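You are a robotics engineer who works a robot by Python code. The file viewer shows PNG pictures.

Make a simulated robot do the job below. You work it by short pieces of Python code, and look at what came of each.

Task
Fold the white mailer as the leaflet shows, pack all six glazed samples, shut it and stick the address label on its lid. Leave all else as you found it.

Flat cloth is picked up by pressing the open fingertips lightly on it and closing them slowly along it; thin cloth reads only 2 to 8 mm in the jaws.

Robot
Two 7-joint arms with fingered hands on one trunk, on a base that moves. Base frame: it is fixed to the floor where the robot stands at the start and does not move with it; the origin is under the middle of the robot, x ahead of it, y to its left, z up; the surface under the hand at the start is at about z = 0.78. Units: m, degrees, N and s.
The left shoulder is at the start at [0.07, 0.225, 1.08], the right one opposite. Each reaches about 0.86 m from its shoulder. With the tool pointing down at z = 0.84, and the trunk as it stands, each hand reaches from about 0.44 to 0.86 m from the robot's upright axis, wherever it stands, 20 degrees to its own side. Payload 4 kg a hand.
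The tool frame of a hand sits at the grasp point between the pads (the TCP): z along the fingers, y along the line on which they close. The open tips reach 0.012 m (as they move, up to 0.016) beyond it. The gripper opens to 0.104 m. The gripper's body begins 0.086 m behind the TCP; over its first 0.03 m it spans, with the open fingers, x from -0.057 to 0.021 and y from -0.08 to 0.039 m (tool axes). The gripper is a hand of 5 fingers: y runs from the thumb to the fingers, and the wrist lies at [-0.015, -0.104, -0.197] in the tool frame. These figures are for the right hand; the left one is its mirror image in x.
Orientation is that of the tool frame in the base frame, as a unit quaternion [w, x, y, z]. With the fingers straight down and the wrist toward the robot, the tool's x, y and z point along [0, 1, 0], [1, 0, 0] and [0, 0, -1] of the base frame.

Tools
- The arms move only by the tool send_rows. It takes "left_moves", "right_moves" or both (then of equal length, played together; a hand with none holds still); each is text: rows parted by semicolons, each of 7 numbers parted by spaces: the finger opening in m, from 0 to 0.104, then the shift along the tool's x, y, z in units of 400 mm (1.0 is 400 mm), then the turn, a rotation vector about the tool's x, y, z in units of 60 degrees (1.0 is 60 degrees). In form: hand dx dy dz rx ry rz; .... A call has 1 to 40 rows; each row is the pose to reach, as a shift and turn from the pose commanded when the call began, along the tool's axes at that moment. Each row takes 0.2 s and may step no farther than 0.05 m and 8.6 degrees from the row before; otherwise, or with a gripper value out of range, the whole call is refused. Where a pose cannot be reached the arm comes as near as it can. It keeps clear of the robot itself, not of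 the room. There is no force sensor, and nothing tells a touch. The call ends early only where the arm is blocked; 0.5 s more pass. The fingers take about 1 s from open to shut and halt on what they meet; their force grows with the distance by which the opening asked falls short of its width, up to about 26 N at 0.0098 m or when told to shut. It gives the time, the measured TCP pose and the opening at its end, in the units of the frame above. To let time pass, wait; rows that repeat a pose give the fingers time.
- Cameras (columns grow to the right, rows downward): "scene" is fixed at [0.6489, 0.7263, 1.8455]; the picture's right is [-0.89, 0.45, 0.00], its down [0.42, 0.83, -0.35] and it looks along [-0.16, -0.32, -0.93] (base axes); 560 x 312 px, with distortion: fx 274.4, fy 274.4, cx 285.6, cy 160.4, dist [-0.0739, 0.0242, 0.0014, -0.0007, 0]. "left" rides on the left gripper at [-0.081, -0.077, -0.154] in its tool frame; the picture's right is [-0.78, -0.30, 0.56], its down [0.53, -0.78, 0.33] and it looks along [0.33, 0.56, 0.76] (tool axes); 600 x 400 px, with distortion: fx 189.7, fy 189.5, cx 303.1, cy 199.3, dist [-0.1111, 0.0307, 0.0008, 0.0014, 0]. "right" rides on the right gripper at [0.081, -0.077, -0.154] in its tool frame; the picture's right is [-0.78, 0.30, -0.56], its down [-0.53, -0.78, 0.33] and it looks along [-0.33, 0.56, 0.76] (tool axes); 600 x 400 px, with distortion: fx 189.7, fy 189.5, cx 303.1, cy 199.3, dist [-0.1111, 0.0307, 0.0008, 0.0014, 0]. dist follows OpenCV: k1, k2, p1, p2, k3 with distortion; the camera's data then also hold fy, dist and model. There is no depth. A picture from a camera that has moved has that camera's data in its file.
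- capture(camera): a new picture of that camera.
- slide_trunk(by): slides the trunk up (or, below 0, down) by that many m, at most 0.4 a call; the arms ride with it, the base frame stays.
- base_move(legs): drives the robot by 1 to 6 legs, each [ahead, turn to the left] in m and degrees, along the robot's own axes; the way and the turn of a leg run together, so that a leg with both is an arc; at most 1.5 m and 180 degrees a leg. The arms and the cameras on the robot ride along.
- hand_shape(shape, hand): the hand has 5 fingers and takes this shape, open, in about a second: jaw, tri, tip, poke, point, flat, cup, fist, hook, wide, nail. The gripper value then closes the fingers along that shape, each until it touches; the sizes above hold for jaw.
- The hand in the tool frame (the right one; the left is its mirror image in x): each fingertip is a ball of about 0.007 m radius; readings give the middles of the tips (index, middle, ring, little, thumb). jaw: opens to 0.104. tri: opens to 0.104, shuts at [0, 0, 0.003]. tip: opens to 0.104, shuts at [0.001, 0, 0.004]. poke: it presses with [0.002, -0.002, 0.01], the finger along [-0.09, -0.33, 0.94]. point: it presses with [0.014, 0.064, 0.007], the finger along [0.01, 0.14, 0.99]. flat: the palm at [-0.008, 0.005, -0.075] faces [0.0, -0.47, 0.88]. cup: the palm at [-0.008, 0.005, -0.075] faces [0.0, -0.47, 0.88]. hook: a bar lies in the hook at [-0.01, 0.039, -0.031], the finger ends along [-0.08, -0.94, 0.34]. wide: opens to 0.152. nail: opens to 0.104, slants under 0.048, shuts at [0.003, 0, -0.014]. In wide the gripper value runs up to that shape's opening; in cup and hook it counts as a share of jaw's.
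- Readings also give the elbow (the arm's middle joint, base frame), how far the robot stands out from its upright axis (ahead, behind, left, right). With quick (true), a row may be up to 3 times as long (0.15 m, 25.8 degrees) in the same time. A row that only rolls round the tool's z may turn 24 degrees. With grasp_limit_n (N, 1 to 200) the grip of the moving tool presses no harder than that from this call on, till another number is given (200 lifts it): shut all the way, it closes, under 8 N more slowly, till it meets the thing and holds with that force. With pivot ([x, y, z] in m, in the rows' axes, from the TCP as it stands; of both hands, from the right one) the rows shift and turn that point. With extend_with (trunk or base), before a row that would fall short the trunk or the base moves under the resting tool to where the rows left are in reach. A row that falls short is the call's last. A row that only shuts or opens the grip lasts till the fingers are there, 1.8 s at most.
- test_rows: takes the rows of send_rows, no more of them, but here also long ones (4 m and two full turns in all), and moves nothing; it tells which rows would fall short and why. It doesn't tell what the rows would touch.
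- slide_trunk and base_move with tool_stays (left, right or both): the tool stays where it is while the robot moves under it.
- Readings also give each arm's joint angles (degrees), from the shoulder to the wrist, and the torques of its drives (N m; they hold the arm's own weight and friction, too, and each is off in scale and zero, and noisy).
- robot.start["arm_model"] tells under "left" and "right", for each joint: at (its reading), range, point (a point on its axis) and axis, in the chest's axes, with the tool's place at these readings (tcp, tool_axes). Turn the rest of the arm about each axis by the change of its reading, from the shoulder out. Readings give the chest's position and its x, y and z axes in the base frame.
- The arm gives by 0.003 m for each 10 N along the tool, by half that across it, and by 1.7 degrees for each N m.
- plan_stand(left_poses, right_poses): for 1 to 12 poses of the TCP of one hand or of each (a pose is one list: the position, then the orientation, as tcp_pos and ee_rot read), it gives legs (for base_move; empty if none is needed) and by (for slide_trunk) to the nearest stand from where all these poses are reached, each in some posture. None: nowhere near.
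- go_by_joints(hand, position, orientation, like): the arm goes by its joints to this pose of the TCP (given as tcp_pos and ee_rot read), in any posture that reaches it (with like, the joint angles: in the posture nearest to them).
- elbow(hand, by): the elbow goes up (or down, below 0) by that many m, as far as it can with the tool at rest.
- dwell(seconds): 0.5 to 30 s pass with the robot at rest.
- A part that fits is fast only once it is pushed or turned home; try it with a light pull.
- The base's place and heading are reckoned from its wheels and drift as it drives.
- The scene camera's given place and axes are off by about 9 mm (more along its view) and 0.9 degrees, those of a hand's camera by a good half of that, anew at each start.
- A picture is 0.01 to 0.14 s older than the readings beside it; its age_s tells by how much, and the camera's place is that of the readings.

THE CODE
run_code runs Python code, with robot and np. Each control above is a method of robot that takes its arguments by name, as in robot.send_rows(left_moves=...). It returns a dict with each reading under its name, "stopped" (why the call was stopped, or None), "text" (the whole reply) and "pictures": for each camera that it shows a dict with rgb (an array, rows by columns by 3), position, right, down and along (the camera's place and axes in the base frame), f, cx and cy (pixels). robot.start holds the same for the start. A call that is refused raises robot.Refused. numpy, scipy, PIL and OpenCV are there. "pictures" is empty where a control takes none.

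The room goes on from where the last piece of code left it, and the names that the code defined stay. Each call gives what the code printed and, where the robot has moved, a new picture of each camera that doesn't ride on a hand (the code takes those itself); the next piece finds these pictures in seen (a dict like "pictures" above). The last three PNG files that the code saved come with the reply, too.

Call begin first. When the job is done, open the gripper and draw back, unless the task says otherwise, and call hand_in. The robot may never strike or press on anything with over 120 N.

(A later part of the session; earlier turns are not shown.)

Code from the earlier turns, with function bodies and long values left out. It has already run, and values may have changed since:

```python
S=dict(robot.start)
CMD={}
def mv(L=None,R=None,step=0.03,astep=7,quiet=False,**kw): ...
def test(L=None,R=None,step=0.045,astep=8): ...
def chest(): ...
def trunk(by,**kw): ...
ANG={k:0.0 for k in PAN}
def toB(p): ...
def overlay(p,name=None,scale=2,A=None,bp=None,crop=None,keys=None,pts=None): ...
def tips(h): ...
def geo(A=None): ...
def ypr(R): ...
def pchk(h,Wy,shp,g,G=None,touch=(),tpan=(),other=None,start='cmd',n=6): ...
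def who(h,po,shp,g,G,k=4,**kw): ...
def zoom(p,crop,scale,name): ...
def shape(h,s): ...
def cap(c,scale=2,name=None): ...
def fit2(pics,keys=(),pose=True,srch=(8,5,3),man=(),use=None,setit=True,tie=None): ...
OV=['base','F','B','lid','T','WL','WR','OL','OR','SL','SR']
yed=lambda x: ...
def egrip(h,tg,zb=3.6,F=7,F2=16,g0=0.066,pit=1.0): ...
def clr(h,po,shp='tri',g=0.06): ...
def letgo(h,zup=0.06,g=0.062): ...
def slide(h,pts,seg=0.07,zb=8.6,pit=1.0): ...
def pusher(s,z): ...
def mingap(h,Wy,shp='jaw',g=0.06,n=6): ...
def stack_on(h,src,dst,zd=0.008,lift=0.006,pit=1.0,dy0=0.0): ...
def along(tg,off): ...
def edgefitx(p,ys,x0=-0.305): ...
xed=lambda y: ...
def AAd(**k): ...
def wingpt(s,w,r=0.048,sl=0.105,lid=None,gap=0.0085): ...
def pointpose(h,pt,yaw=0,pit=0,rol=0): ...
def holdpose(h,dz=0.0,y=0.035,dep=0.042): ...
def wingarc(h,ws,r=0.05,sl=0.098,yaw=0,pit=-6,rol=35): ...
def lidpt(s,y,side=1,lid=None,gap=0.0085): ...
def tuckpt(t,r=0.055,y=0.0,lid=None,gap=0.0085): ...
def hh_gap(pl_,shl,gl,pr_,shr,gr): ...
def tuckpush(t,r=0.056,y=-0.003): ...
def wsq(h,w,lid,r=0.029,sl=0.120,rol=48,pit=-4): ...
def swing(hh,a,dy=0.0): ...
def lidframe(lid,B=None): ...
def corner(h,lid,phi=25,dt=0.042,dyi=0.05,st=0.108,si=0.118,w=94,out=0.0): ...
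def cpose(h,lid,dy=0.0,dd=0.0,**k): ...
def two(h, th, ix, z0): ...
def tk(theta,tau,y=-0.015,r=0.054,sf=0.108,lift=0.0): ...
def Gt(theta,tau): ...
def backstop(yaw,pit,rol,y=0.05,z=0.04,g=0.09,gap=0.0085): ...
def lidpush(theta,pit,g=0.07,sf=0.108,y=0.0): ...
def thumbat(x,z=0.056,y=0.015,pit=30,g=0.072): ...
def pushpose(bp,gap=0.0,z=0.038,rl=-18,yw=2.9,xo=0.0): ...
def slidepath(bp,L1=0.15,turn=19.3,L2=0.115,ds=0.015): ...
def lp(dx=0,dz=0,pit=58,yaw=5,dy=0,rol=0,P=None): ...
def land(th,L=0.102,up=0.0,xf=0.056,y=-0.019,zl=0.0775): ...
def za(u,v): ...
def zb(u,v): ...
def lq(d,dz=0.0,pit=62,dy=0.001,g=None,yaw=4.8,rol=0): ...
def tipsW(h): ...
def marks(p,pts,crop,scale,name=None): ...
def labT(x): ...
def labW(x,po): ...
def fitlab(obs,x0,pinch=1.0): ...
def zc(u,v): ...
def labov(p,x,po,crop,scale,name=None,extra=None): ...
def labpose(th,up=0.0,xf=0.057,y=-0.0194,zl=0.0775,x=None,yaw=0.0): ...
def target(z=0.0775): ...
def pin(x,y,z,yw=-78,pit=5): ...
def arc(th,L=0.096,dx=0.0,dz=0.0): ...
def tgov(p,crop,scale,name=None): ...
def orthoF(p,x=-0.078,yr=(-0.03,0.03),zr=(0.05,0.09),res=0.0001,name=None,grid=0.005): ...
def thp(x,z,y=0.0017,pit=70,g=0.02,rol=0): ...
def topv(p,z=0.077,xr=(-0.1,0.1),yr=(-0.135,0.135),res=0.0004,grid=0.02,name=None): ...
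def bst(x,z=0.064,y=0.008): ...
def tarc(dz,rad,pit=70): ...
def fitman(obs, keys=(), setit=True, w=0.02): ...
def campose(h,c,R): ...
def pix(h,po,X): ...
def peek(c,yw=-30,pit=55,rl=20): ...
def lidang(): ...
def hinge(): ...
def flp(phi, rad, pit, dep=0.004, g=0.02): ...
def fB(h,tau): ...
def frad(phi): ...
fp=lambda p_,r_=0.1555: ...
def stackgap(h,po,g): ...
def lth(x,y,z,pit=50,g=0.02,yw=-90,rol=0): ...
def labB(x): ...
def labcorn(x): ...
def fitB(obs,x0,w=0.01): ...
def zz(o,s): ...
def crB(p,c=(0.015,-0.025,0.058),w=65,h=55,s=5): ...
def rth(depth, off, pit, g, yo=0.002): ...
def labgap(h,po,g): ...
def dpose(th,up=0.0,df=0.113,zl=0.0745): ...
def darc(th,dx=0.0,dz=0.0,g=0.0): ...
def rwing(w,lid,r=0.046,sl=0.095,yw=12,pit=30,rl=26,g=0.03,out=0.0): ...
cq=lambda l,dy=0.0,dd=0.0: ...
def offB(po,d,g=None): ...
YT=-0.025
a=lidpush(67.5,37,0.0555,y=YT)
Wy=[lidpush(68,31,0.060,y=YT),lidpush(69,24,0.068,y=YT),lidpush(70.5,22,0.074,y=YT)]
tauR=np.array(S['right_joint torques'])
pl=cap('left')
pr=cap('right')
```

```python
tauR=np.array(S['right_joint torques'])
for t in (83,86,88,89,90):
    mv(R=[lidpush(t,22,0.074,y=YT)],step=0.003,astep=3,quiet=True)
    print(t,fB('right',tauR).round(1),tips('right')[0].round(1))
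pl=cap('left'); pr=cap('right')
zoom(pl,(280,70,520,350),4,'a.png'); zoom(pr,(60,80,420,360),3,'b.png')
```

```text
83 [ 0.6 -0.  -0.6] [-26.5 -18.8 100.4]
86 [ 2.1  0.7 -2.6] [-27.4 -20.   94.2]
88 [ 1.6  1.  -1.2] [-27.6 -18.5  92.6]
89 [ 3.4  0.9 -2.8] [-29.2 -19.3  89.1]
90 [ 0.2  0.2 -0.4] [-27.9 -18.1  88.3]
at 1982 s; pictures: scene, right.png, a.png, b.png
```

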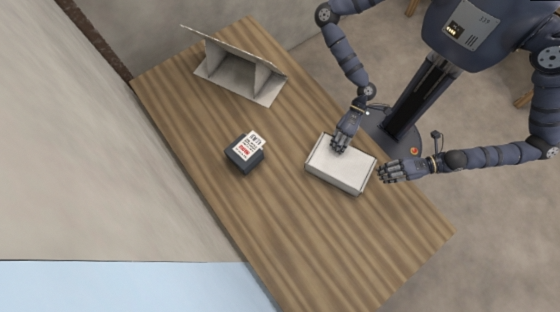

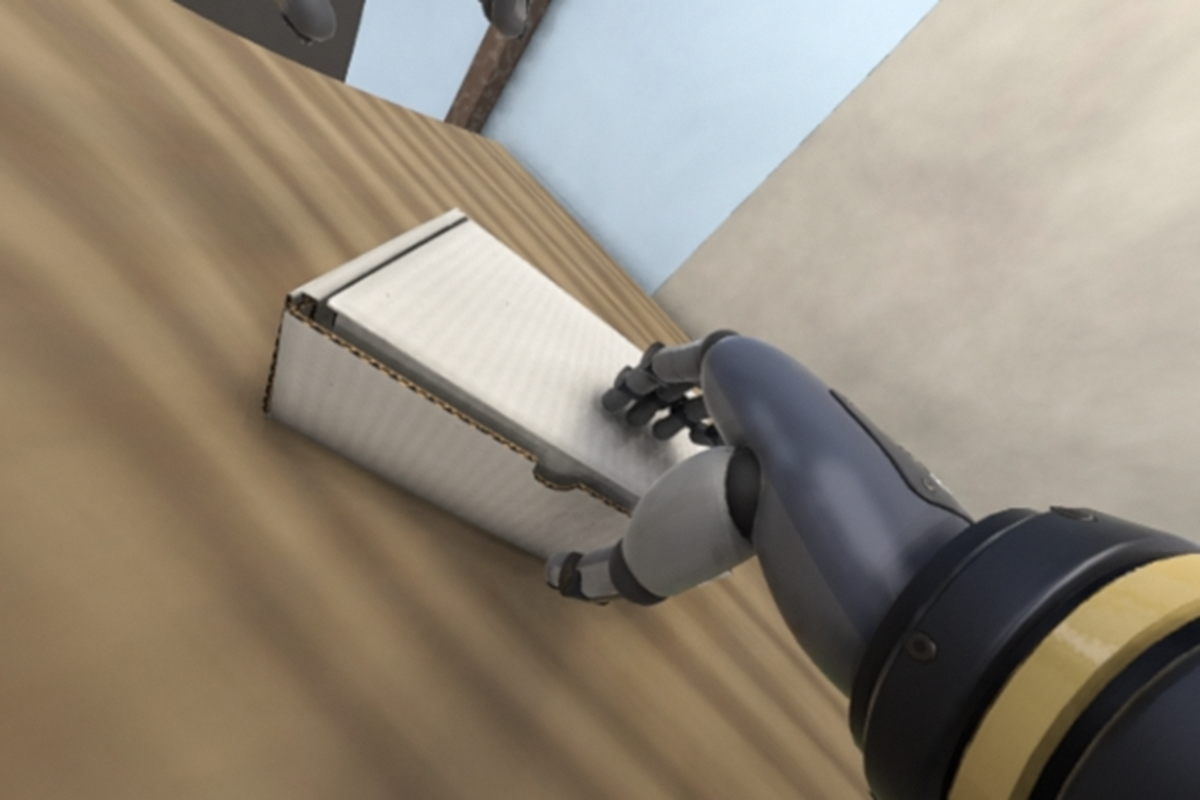

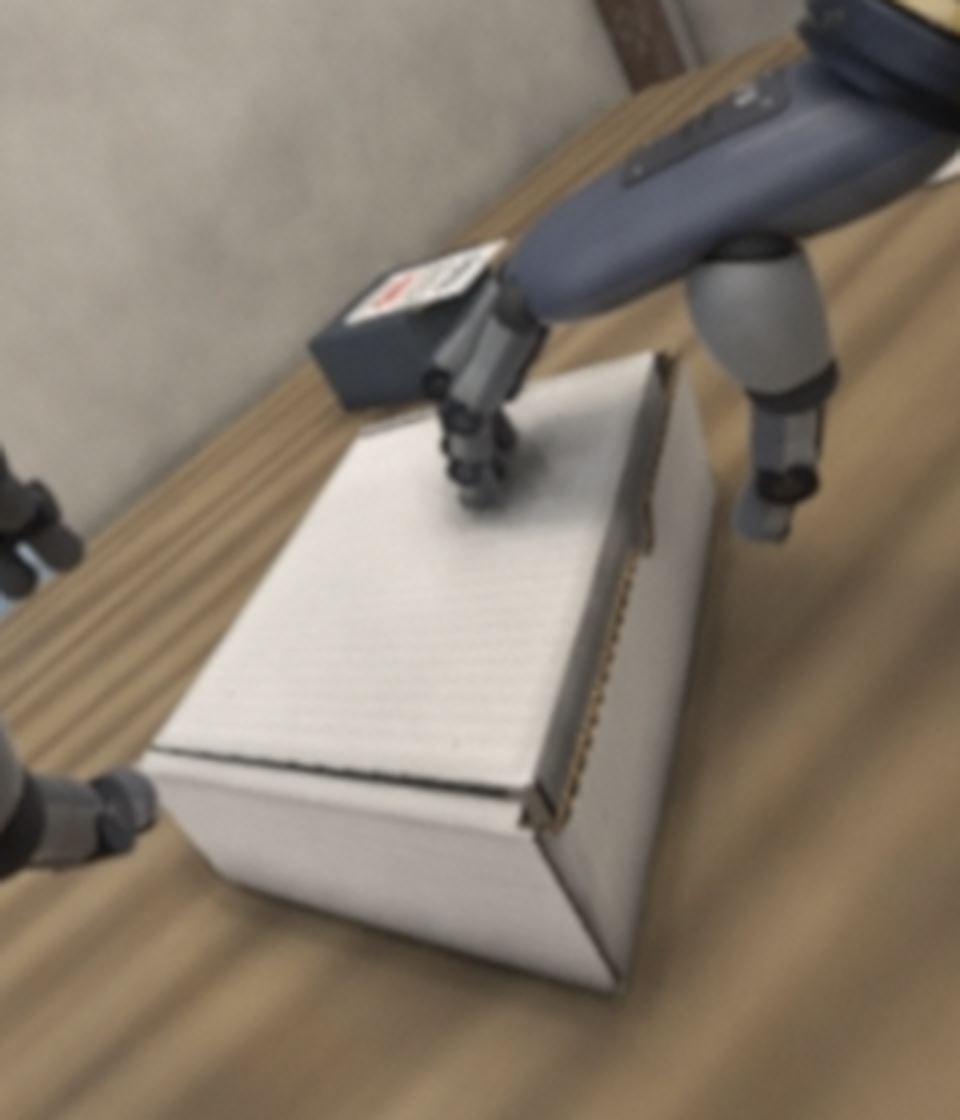

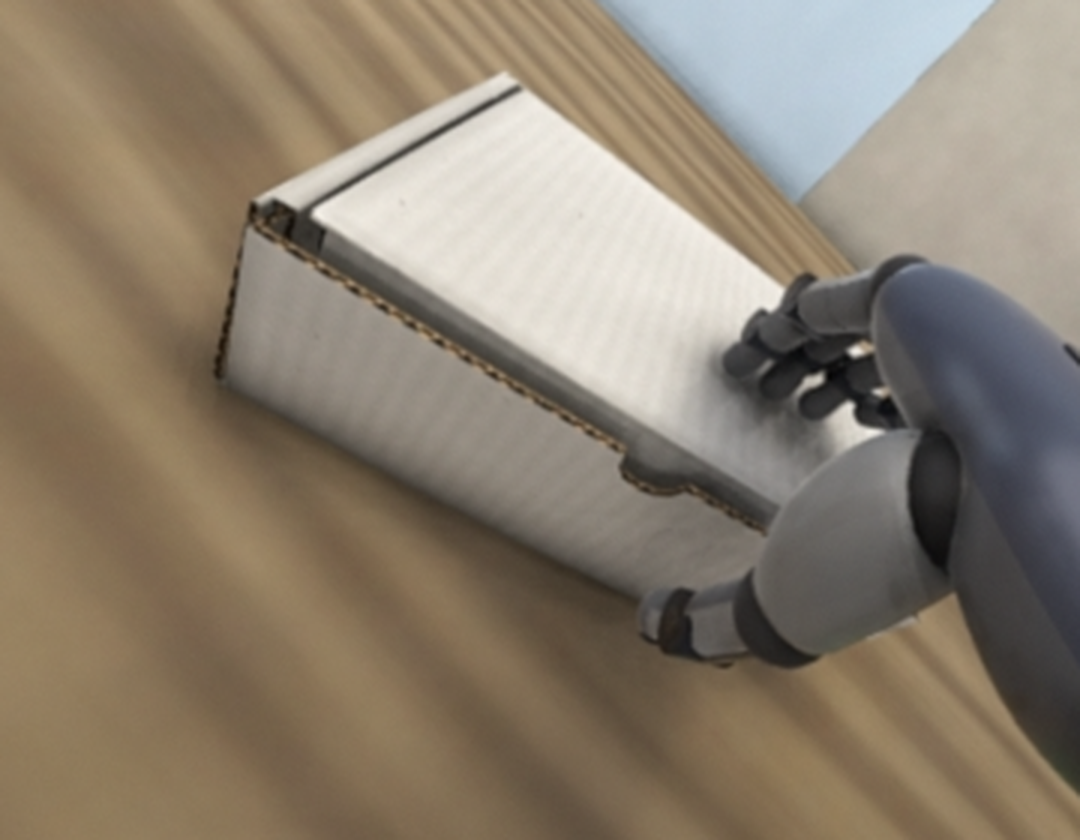

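```python
ANG['lid']=89+90-ANG['B']; ANG['T']=85; G=geo()
print(np.round(ypr(CMD['left'][1]),1),(toB(CMD['left'][0])*1000).round())
b0=bst(0.100); bup=offB(b0,[0,0.02,0.07]); 
print(np.round(ypr(b0[1]),1),(toB(b0[0])*1000).round())
la=offB(CMD['left'],[0.03,0.02,0.03])
r=test(L=[la,bup,b0,bst(0.085)])
pchk('left',[la[:2],bup[:2],b0[:2]],'point',0,G)
for w in (la,bup,b0): print(hh_gap(w,'point',0,CMD['right'],'jaw',0.074),hh_gap(w,'point',0,thumbat(-0.086),'jaw',0.074))
```

```text
[-52.5  37.3  -3.4] [ -3. 150. 168.]
[-89.  -0. -12.] [113.  71.  61.]
12 rows: left hand would fall short: row 10, 11, 12 (row 10: the arm is stretched; short by 0.014 m and 0.0 degrees; the last pose is in reach with the trunk moved by -0.05 m; with extend_with the robot looks for a place from which the rows are in reach)
left fingertips at the last pose, as now bent (base frame): [[0.345, 0.588, 0.84], [0.36, 0.597, 0.836], [0.374, 0.606, 0.837], [0.389, 0.613, 0.846], [0.312, 0.651, 0.839]]
gaps ['t2 116', 'itip 52', 'itip 12']
('itip', 'i0', 182) ('itip', 'i1', 142)
('itip', 'i2', 127) ('itip', 'i2', 100)
('itip', 'itip', 119) ('ttip', 'itip', 98)
at 1982 s; pictures: scene
```

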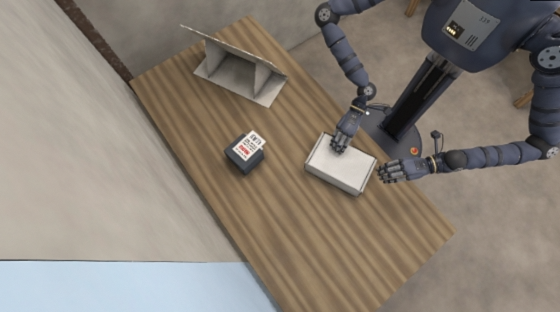

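```python
tauR=np.array(S['right_joint torques'])
for t in (91,92):
    mv(R=[lidpush(t,22,0.074,y=YT)],step=0.003,astep=3,quiet=True)
    print(t,fB('right',tauR).round(1),tips('right')[:2].round(1).tolist())
mv(R=[offB(CMD['right'],[-0.002,0,0.012]),offB(CMD['right'],[-0.02,0,0.05])],step=0.008)
gl,gr=CMD['left'][2],CMD['right'][2]
trunk(-0.08,tool_stays='both')
print(type(CMD['left']))
CMD['left'][2]=gl; CMD['right'][2]=gr
print(chest() if False else S.get('chest'))
pl=cap('left'); pr=cap('right')
zoom(pl,(280,70,520,350),4,'a.png'); zoom(pr,(60,80,420,360),3,'b.png')
```

```text
91 [ 2.   0.9 -2.1] [[-28.2, -18.4, 85.6], [-28.7, -35.0, 84.9]]
92 [ 1.5  0.9 -1.8] [[-28.8, -17.5, 82.9], [-29.4, -34.1, 82.2]]
right p [0.2233 0.4415 0.8999] err mm [1.1 1.6 1.2] deg 0.5 gap 0.0753 q [53.5, 41.2, -102.0, 116.0, -15.4, -63.6, 94.9] elb [0.129, 0.0499, 1.1515]
stopped None chest [-0.2594, 0.3815, 1.2293]
left p [0.2036 0.6358 0.949 ] err mm [0. 0. 0.] deg 0.0 gap 0.0562 q [9.9, 43.8, -29.3, 120.6, 35.4, -27.4, 12.0] elb [-0.2639, 0.8443, 0.992]
right p [0.2225 0.4428 0.9003] err mm [0. 0. 0.] deg 0.0 gap 0.0753 q [62.0, 44.2, -99.4, 126.9, -4.0, -69.6, 89.1] elb [0.1413, 0.0385, 1.1103]
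<class 'list'>
None
at 1987 s; pictures: scene, right.png, a.png, b.png
```

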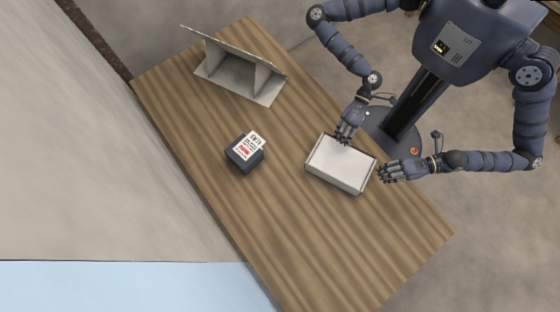

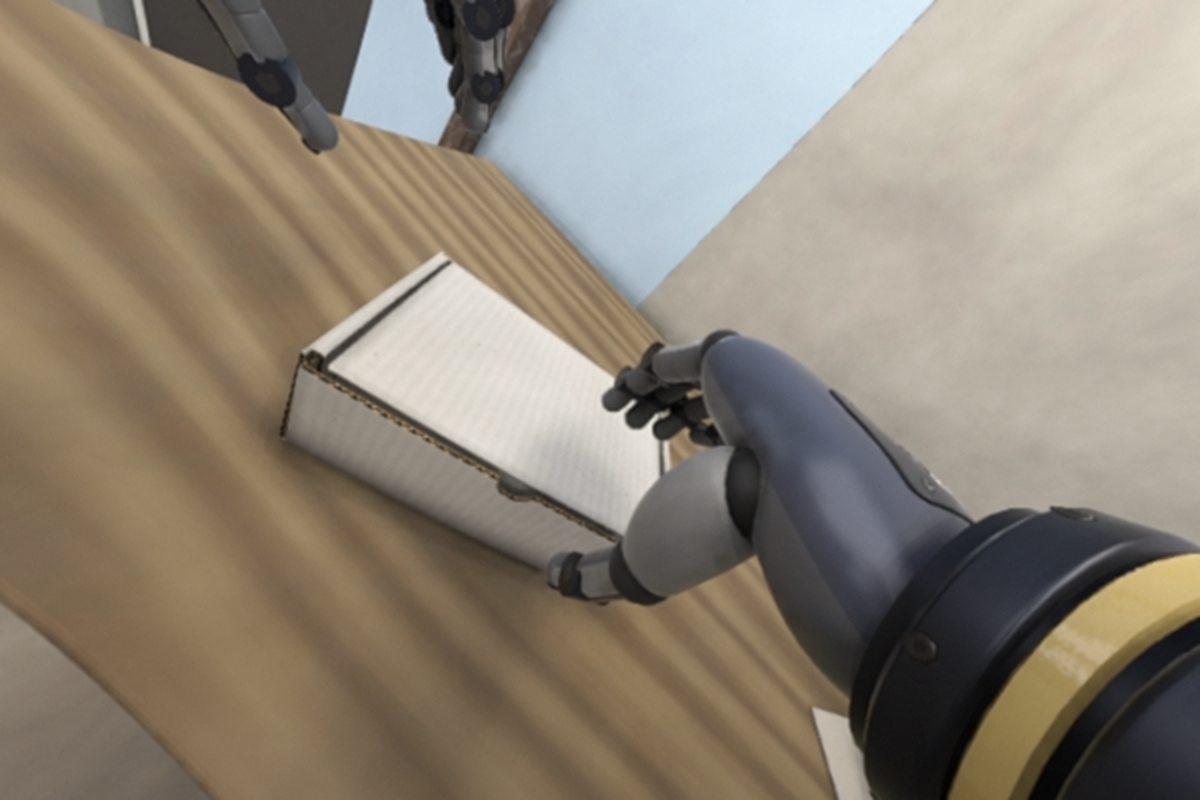

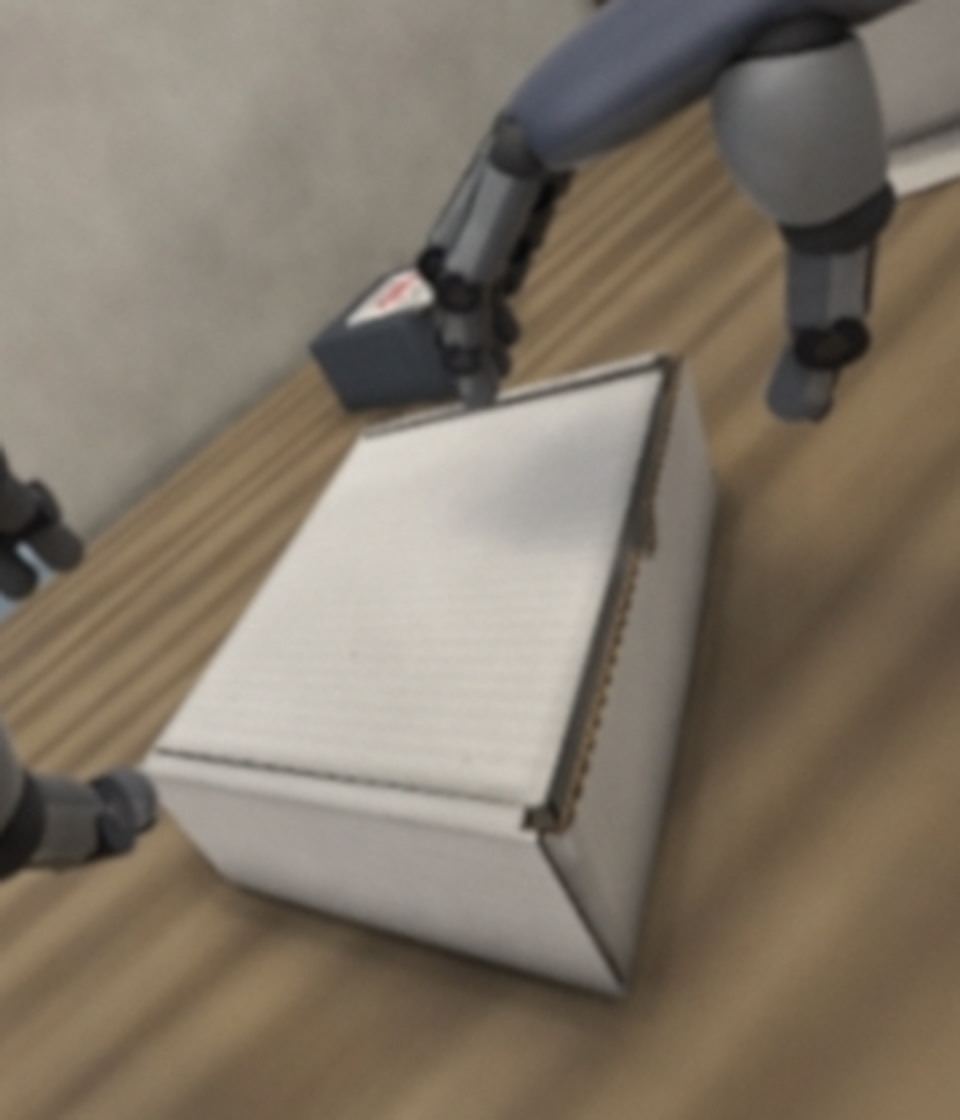

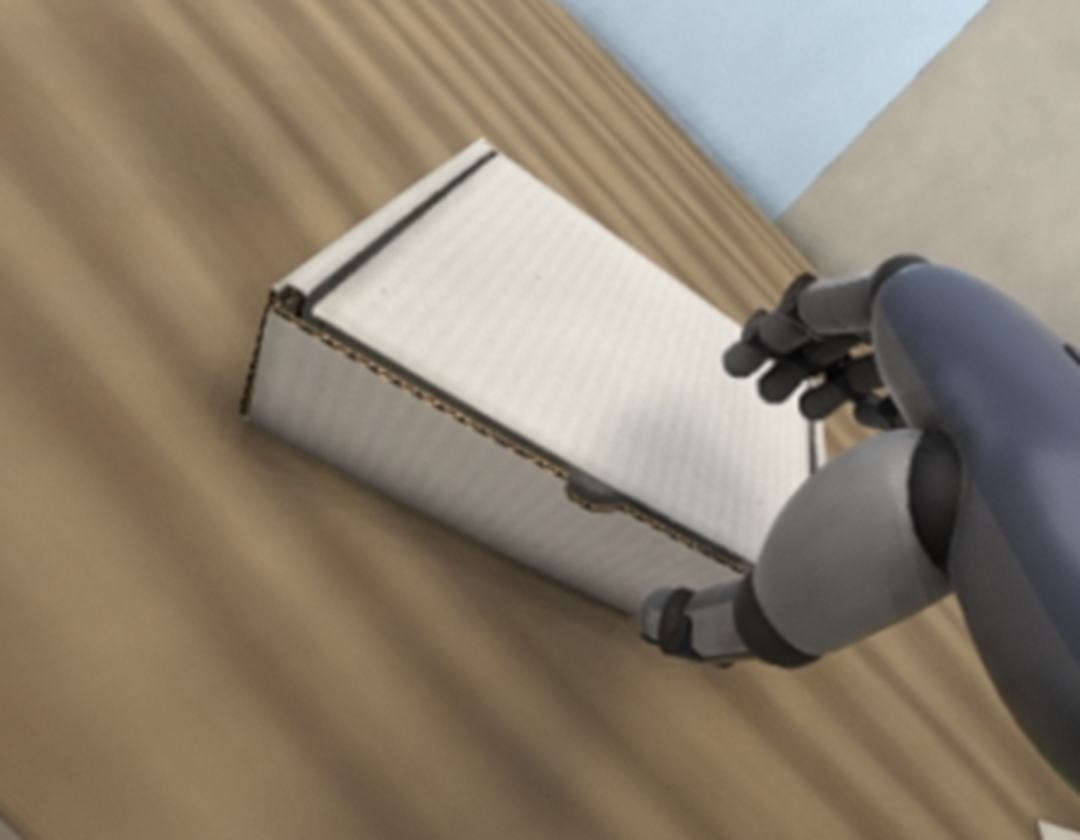

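```python
ANG['lid']=91+90-ANG['B']; ANG['F']=85
fit2([pl,pr],('F',),srch=(4,3),use=['F','OL','OR'],setit=False)
G=geo()
la=offB(CMD['left'],[0.03,0.02,0.03])
mv(L=[la],step=0.02)
shape('left','point'); CMD['left'][2]=0.0
b0=bst(0.100); bup=offB(b0,[0,0.02,0.07])
r=test(L=[bup,b0,bst(0.085)])
if 'every row' in r['text']:
    mv(L=[bup],step=0.025); mv(L=[b0],step=0.012)
print(tips('left').round(1))
pl=cap('left'); pr=cap('right')
overlay(pl,'a.png',2,keys=OV); overlay(pr,'b.png',3,keys=OV,crop=(60,80,420,360))
```

```text
fit2 [-93.1 -32.7  18.8] {'F': 88.8} n 149 med px 0.62
left p [0.2181 0.6676 0.9802] err mm [-0.3 -1.1  1.2] deg 0.0 gap 0.0562 q [16.6, 49.6, -30.1, 118.8, 44.5, -27.0, 11.3] elb [-0.2486, 0.8729, 1.0242]
left point 0.0 [[-0.0144, 0.0656, -0.0003], [0.0101, -0.0088, -0.0519], [0.0259, -0.0102, -0.0602], [0.0382, -0.0108, -0.0619], [-0.0178, 0.0361, -0.0288]]
10 rows: every row is in reach
left fingertips at the last pose, as now bent (base frame): [[0.356, 0.56, 0.844], [0.344, 0.64, 0.889], [0.356, 0.651, 0.894], [0.366, 0.658, 0.892], [0.34, 0.587, 0.872]]
left p [0.3319 0.647  0.9112] err mm [-1.6  0.3  0.1] deg 0.3 gap 0.0 q [67.1, 15.6, -58.6, 42.6, 93.6, -75.8, -53.3] elb [0.0125, 0.772, 1.1132]
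left p [0.343  0.6322 0.8386] err mm [-1.1  2.4 -2.5] deg 0.2 gap 0.0 q [66.0, 5.0, -57.0, 21.2, 92.8, -71.8, -67.1] elb [0.035, 0.7132, 1.103]
[[ 99.6  10.8  61.9]
 [134.2  80.7 112.7]
 [150.5  83.8 115. ]
 [162.6  84.8 116.6]
 [101.7  42.9  88.3]]
at 1994 s; pictures: scene, right.png, a.png, b.png
```

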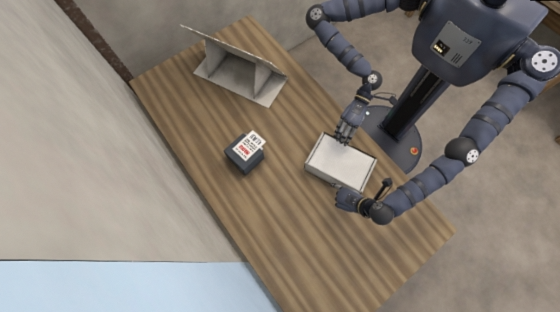

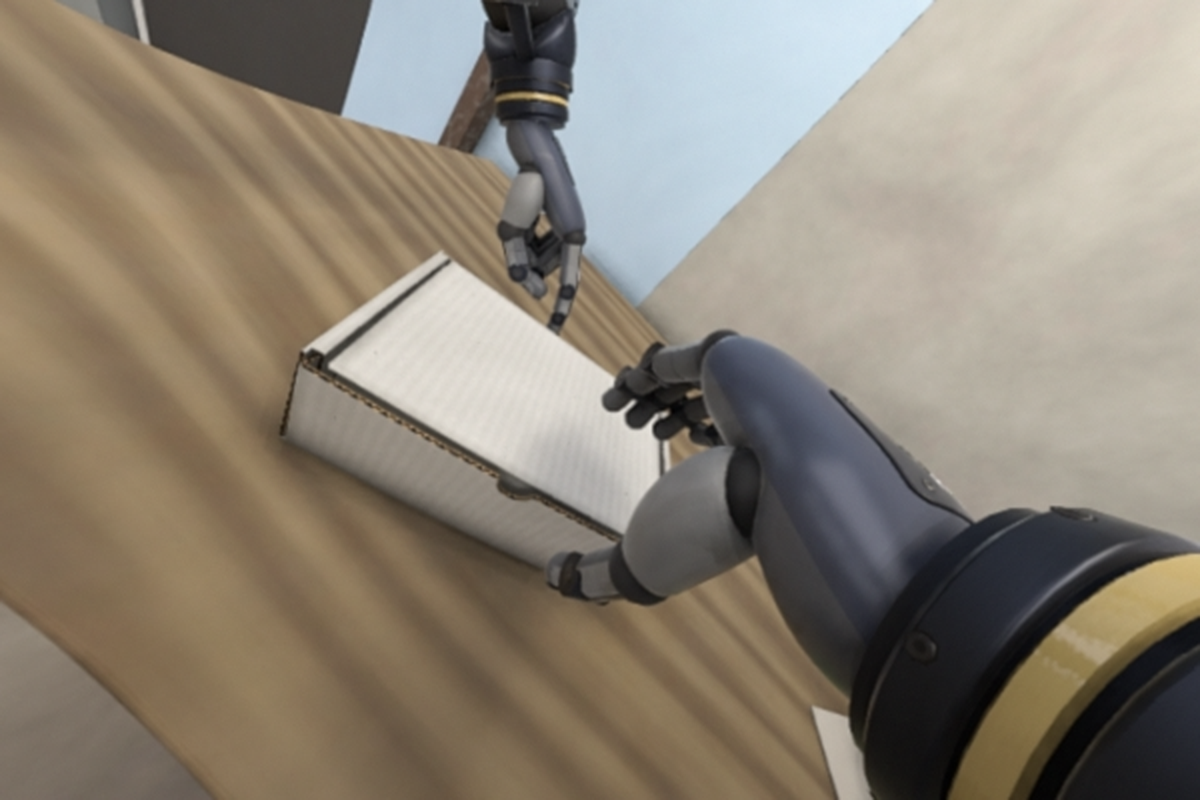

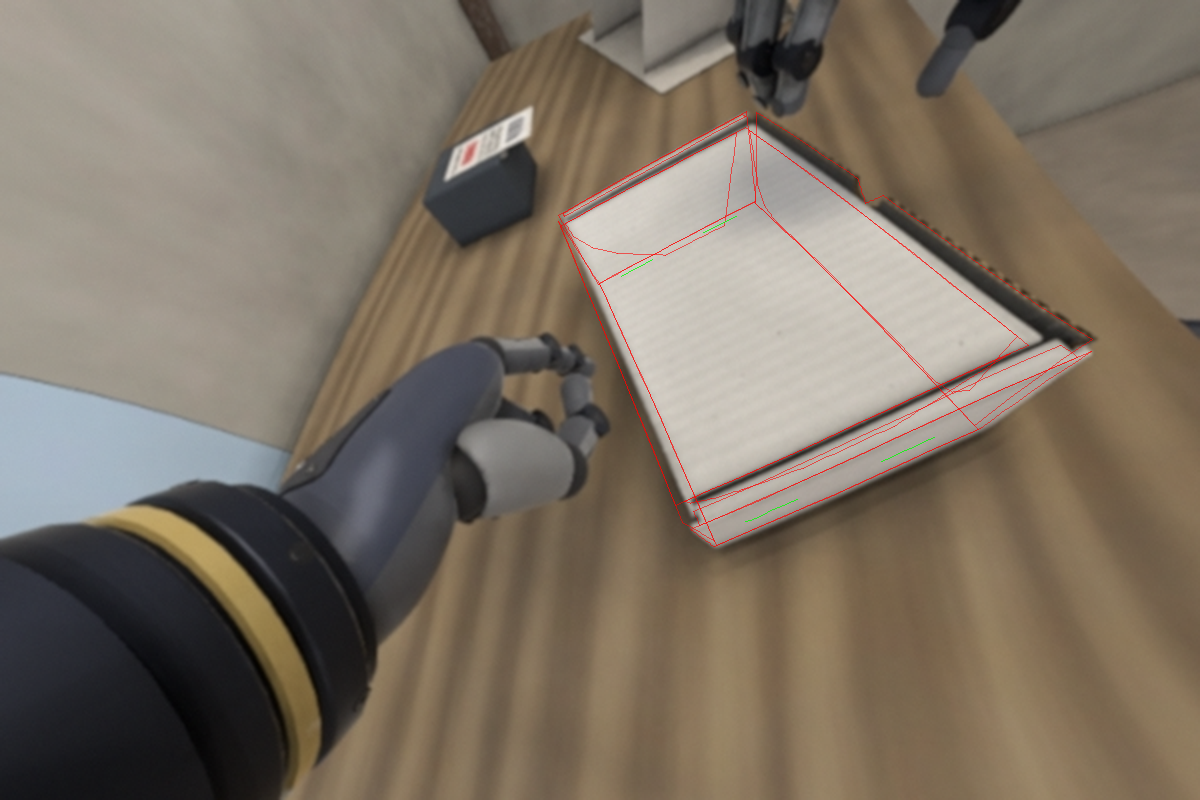

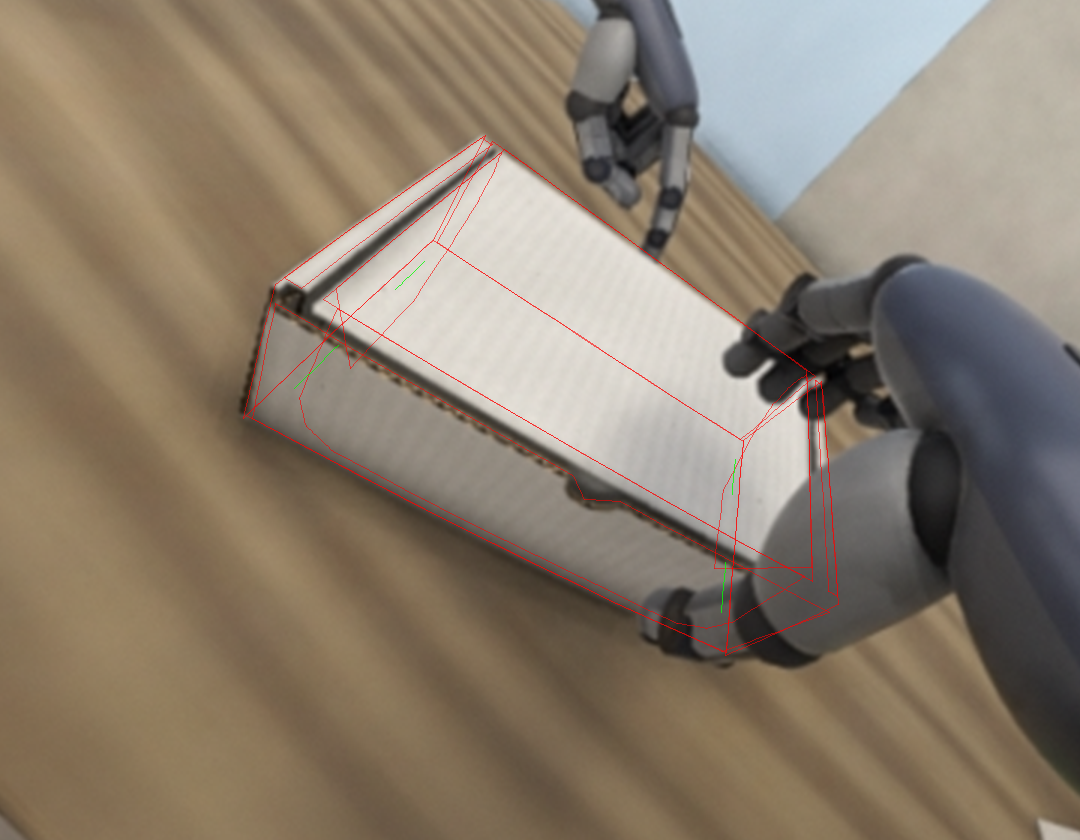

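```python
ANG['B']=89.5; ANG['lid']=91.5; G=geo()
t1=thumbat(-0.108,z=0.058,y=0.008,pit=30,g=0.074)
pchk('right',[offB(t1,[-0.005,0,0.03])[:2],t1[:2]],'jaw',0.074,G)
r=test(R=[offB(t1,[-0.005,0,0.03]),t1,thumbat(-0.082,z=0.058,y=0.008,g=0.074)])
if 'every row' in r['text']:
    mv(R=[offB(t1,[-0.005,0,0.03]),t1],step=0.012)
    mv(L=[bst(0.088)],R=[thumbat(-0.096,z=0.058,y=0.008,g=0.074)],step=0.004)
    tauR=np.array(S['right_joint torques']); tauL=np.array(S['left_joint torques'])
    for xl,xr in [(0.085,-0.092),(0.084,-0.089),(0.0835,-0.0865),(0.0835,-0.0845)]:
        mv(L=[bst(xl)],R=[thumbat(xr,z=0.058,y=0.008,g=0.074)],step=0.003,quiet=True)
        print(xl,xr,fB('left',tauL).round(1),fB('right',tauR).round(1),tips('left')[0].round(1),tips('right')[4].round(1))
pl=cap('left'); pr=cap('right')
zoom(pl,(260,30,580,300),3.5,'a.png'); zoom(pr,(60,80,420,360),3,'b.png')
```

```text
gaps ['ttip 24', 'ttip 18']
4 rows: every row is in reach
right fingertips at the last pose, as now bent (base frame): [[0.276, 0.518, 0.882], [0.285, 0.503, 0.882], [0.292, 0.488, 0.886], [0.296, 0.472, 0.899], [0.212, 0.471, 0.838]]
right p [0.2234 0.4764 0.8636] err mm [ 0.9 -2.6  0.5] deg 0.1 gap 0.0753 q [54.1, 37.2, -101.2, 118.0, -21.8, -69.7, 96.1] elb [0.1379, 0.0697, 1.0661]
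left p [0.3322 0.6244 0.8405] err mm [-1.7  1.  -0.6] deg 0.2 gap 0.0 q [62.5, 9.8, -57.7, 33.9, 91.4, -70.7, -60.0] elb [0.0145, 0.7392, 1.0885]
right p [0.2342 0.4839 0.8629] err mm [ 1.6 -1.5 -0.2] deg 0.3 gap 0.0753 q [54.6, 36.2, -100.3, 115.9, -20.6, -68.5, 95.7] elb [0.1376, 0.0767, 1.0672]
0.085 -0.092 [-0.3 -0.4 -1.2] [ 0.1 -0.  -0.7] [82.4  9.5 63.7] [-93.    7.7  57.8]
0.084 -0.089 [-0.  -0.4 -1.7] [-1.8  0.1  0.4] [82.5 10.  64.1] [-91.8   6.2  57.7]
0.0835 -0.0865 [ 0.2 -0.3 -0.7] [-1.4 -0.2  0.7] [84.1  8.8 63. ] [-87.1   7.7  58.6]
0.0835 -0.0845 [ 0.2 -0.6 -0.9] [-1.2  0.5 -0.9] [83.9  8.7 63.1] [-86.1   6.8  59. ]
at 2000 s; pictures: scene, right.png, a.png, b.png
```

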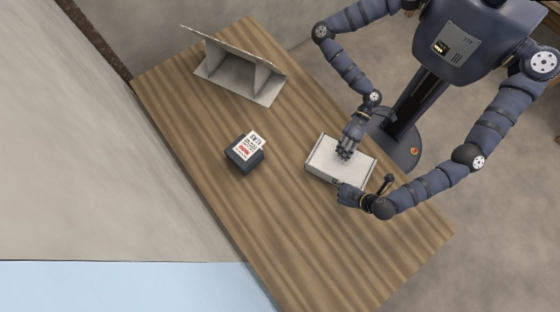

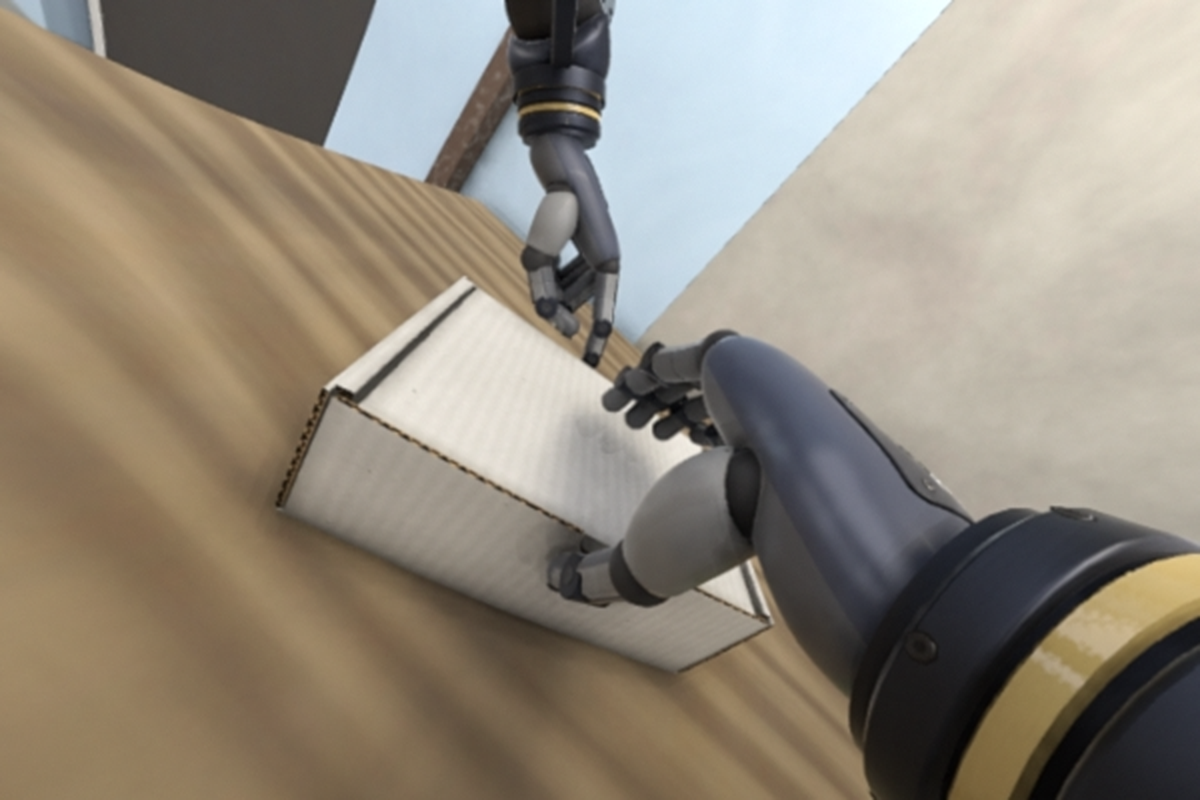

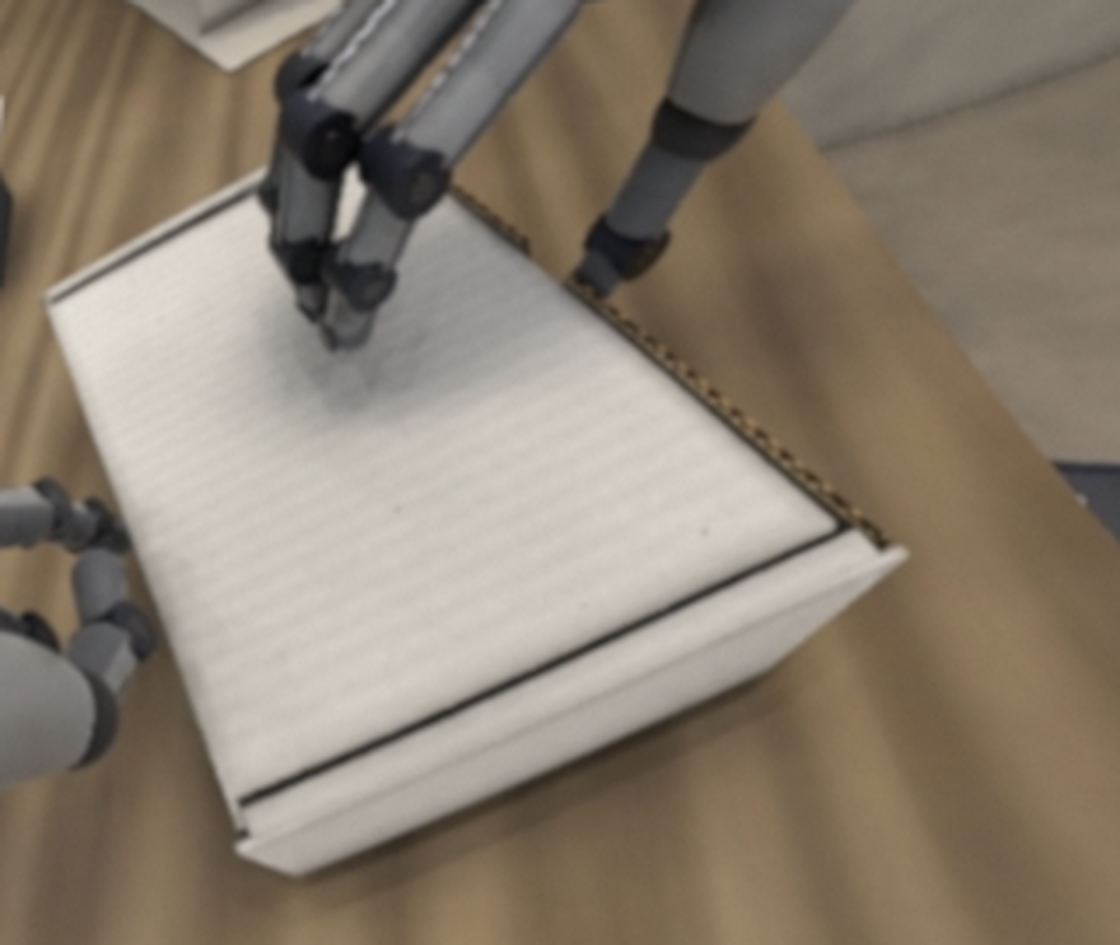

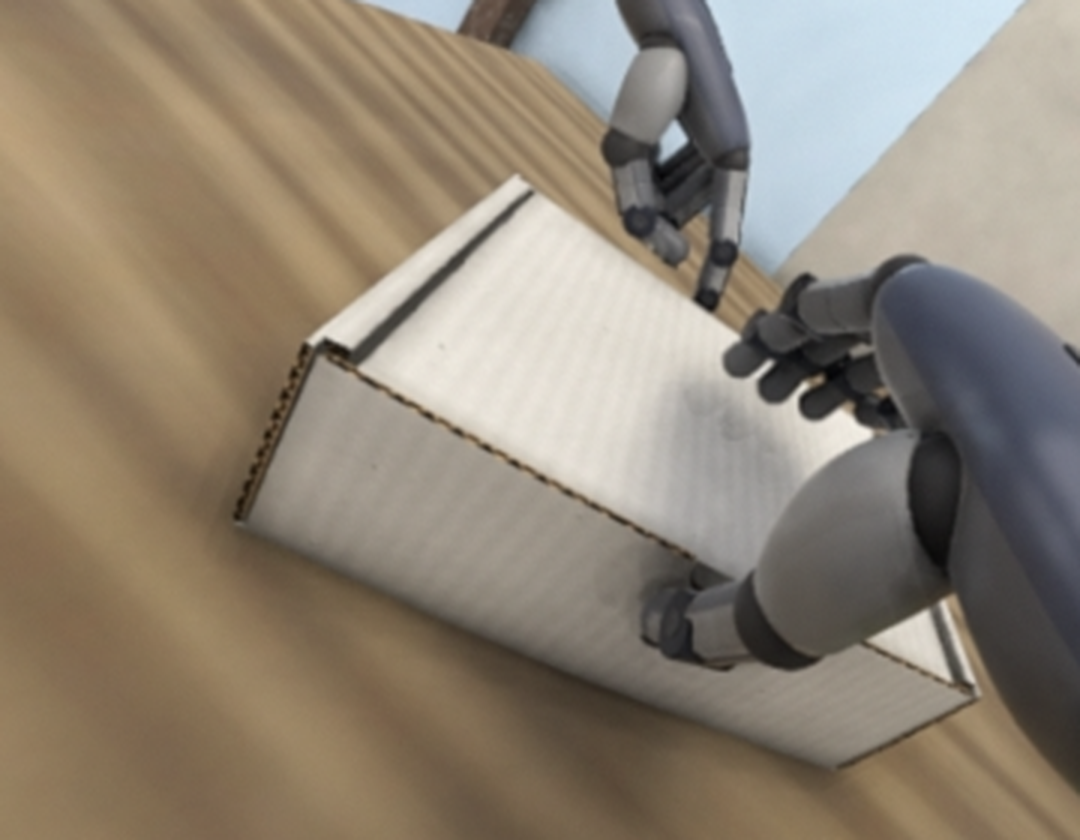

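```python
for xl,xr in [(0.083,-0.083),(0.083,-0.082)]:
    mv(L=[bst(xl)],R=[thumbat(xr,z=0.058,y=0.008,g=0.074)],step=0.003,quiet=True)
    print(xl,xr,fB('left',tauL).round(1),fB('right',tauR).round(1),tips('left')[0].round(1),tips('right')[4].round(1))
robot.dwell(1.5)
mv(L=[bst(0.086),bst(0.096)],R=[thumbat(-0.088,z=0.058,y=0.008,g=0.074),thumbat(-0.105,z=0.06,y=0.008,g=0.074)],step=0.003)
mv(L=[offB(bst(0.096),[0,0.01,0.06])],R=[offB(CMD['right'],[-0.01,-0.02,0.07])],step=0.015)
robot.dwell(3)
pl=cap('left'); pr=cap('right')
zoom(pl,(260,30,580,300),3.5,'a.png'); zoom(pr,(60,80,420,360),3,'b.png')
```

```text
0.083 -0.083 [-0.1 -0.8 -1.4] [-3.  -0.2 -0.6] [81.   9.1 63.1] [-85.6   6.4  59.7]
0.083 -0.082 [ 1.  -0.8 -0.9] [-4.5  0.1 -1.3] [81.6  9.3 63. ] [-84.5   6.2  60.1]
Traceback (most recent call last):
  File "code392", line 4, in <module>
    robot.dwell(1.5)
    ~~~~~~~~~~~^^^^^
TypeError: Robot.__getattr__.<locals>.call() takes 0 positional arguments but 1 was given
at 2002 s; pictures: scene
```

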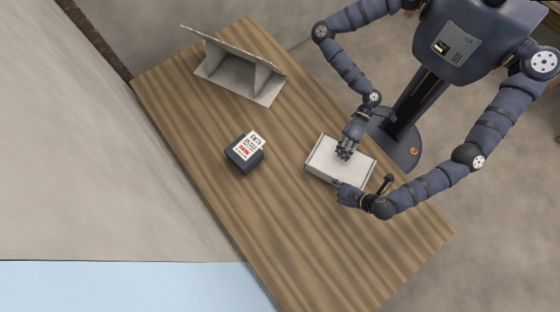

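```python
robot.dwell(seconds=1.0)
mv(L=[bst(0.086),bst(0.096)],R=[thumbat(-0.088,z=0.058,y=0.008,g=0.074),thumbat(-0.105,z=0.06,y=0.008,g=0.074)],step=0.003)
mv(L=[offB(bst(0.096),[0,0.01,0.06])],R=[offB(CMD['right'],[-0.01,-0.02,0.07])],step=0.015)
robot.dwell(seconds=3)
pl=cap('left'); pr=cap('right')
zoom(pl,(260,30,580,300),3.5,'a.png'); zoom(pr,(60,80,420,360),3,'b.png')
```

```text
left p [0.3412 0.6276 0.8395] err mm [ 0.5 -0.1 -1.6] deg 0.3 gap 0.0959 q [64.8, 6.2, -56.7, 25.0, 91.8, -71.4, -65.0] elb [0.0318, 0.7207, 1.1012]
right p [0.2254 0.4802 0.8661] err mm [ 0.4 -0.4  1. ] deg 0.2 gap 0.0736 q [53.8, 36.8, -100.5, 117.4, -21.4, -69.4, 95.5] elb [0.1376, 0.072, 1.0636]
left p [0.3362 0.6371 0.902 ] err mm [0.8 1.  0.9] deg 0.3 gap 0.0959 q [66.8, 14.2, -59.1, 41.5, 93.4, -74.7, -53.5] elb [0.0163, 0.7633, 1.1114]
right p [0.2258 0.458  0.9359] err mm [-1.3 -0.3  0.8] deg 0.2 gap 0.0736 q [61.2, 42.9, -98.0, 129.2, -12.1, -73.1, 90.6] elb [0.1458, 0.0453, 1.1021]
at 2010 s; pictures: scene, right.png, a.png, b.png
```

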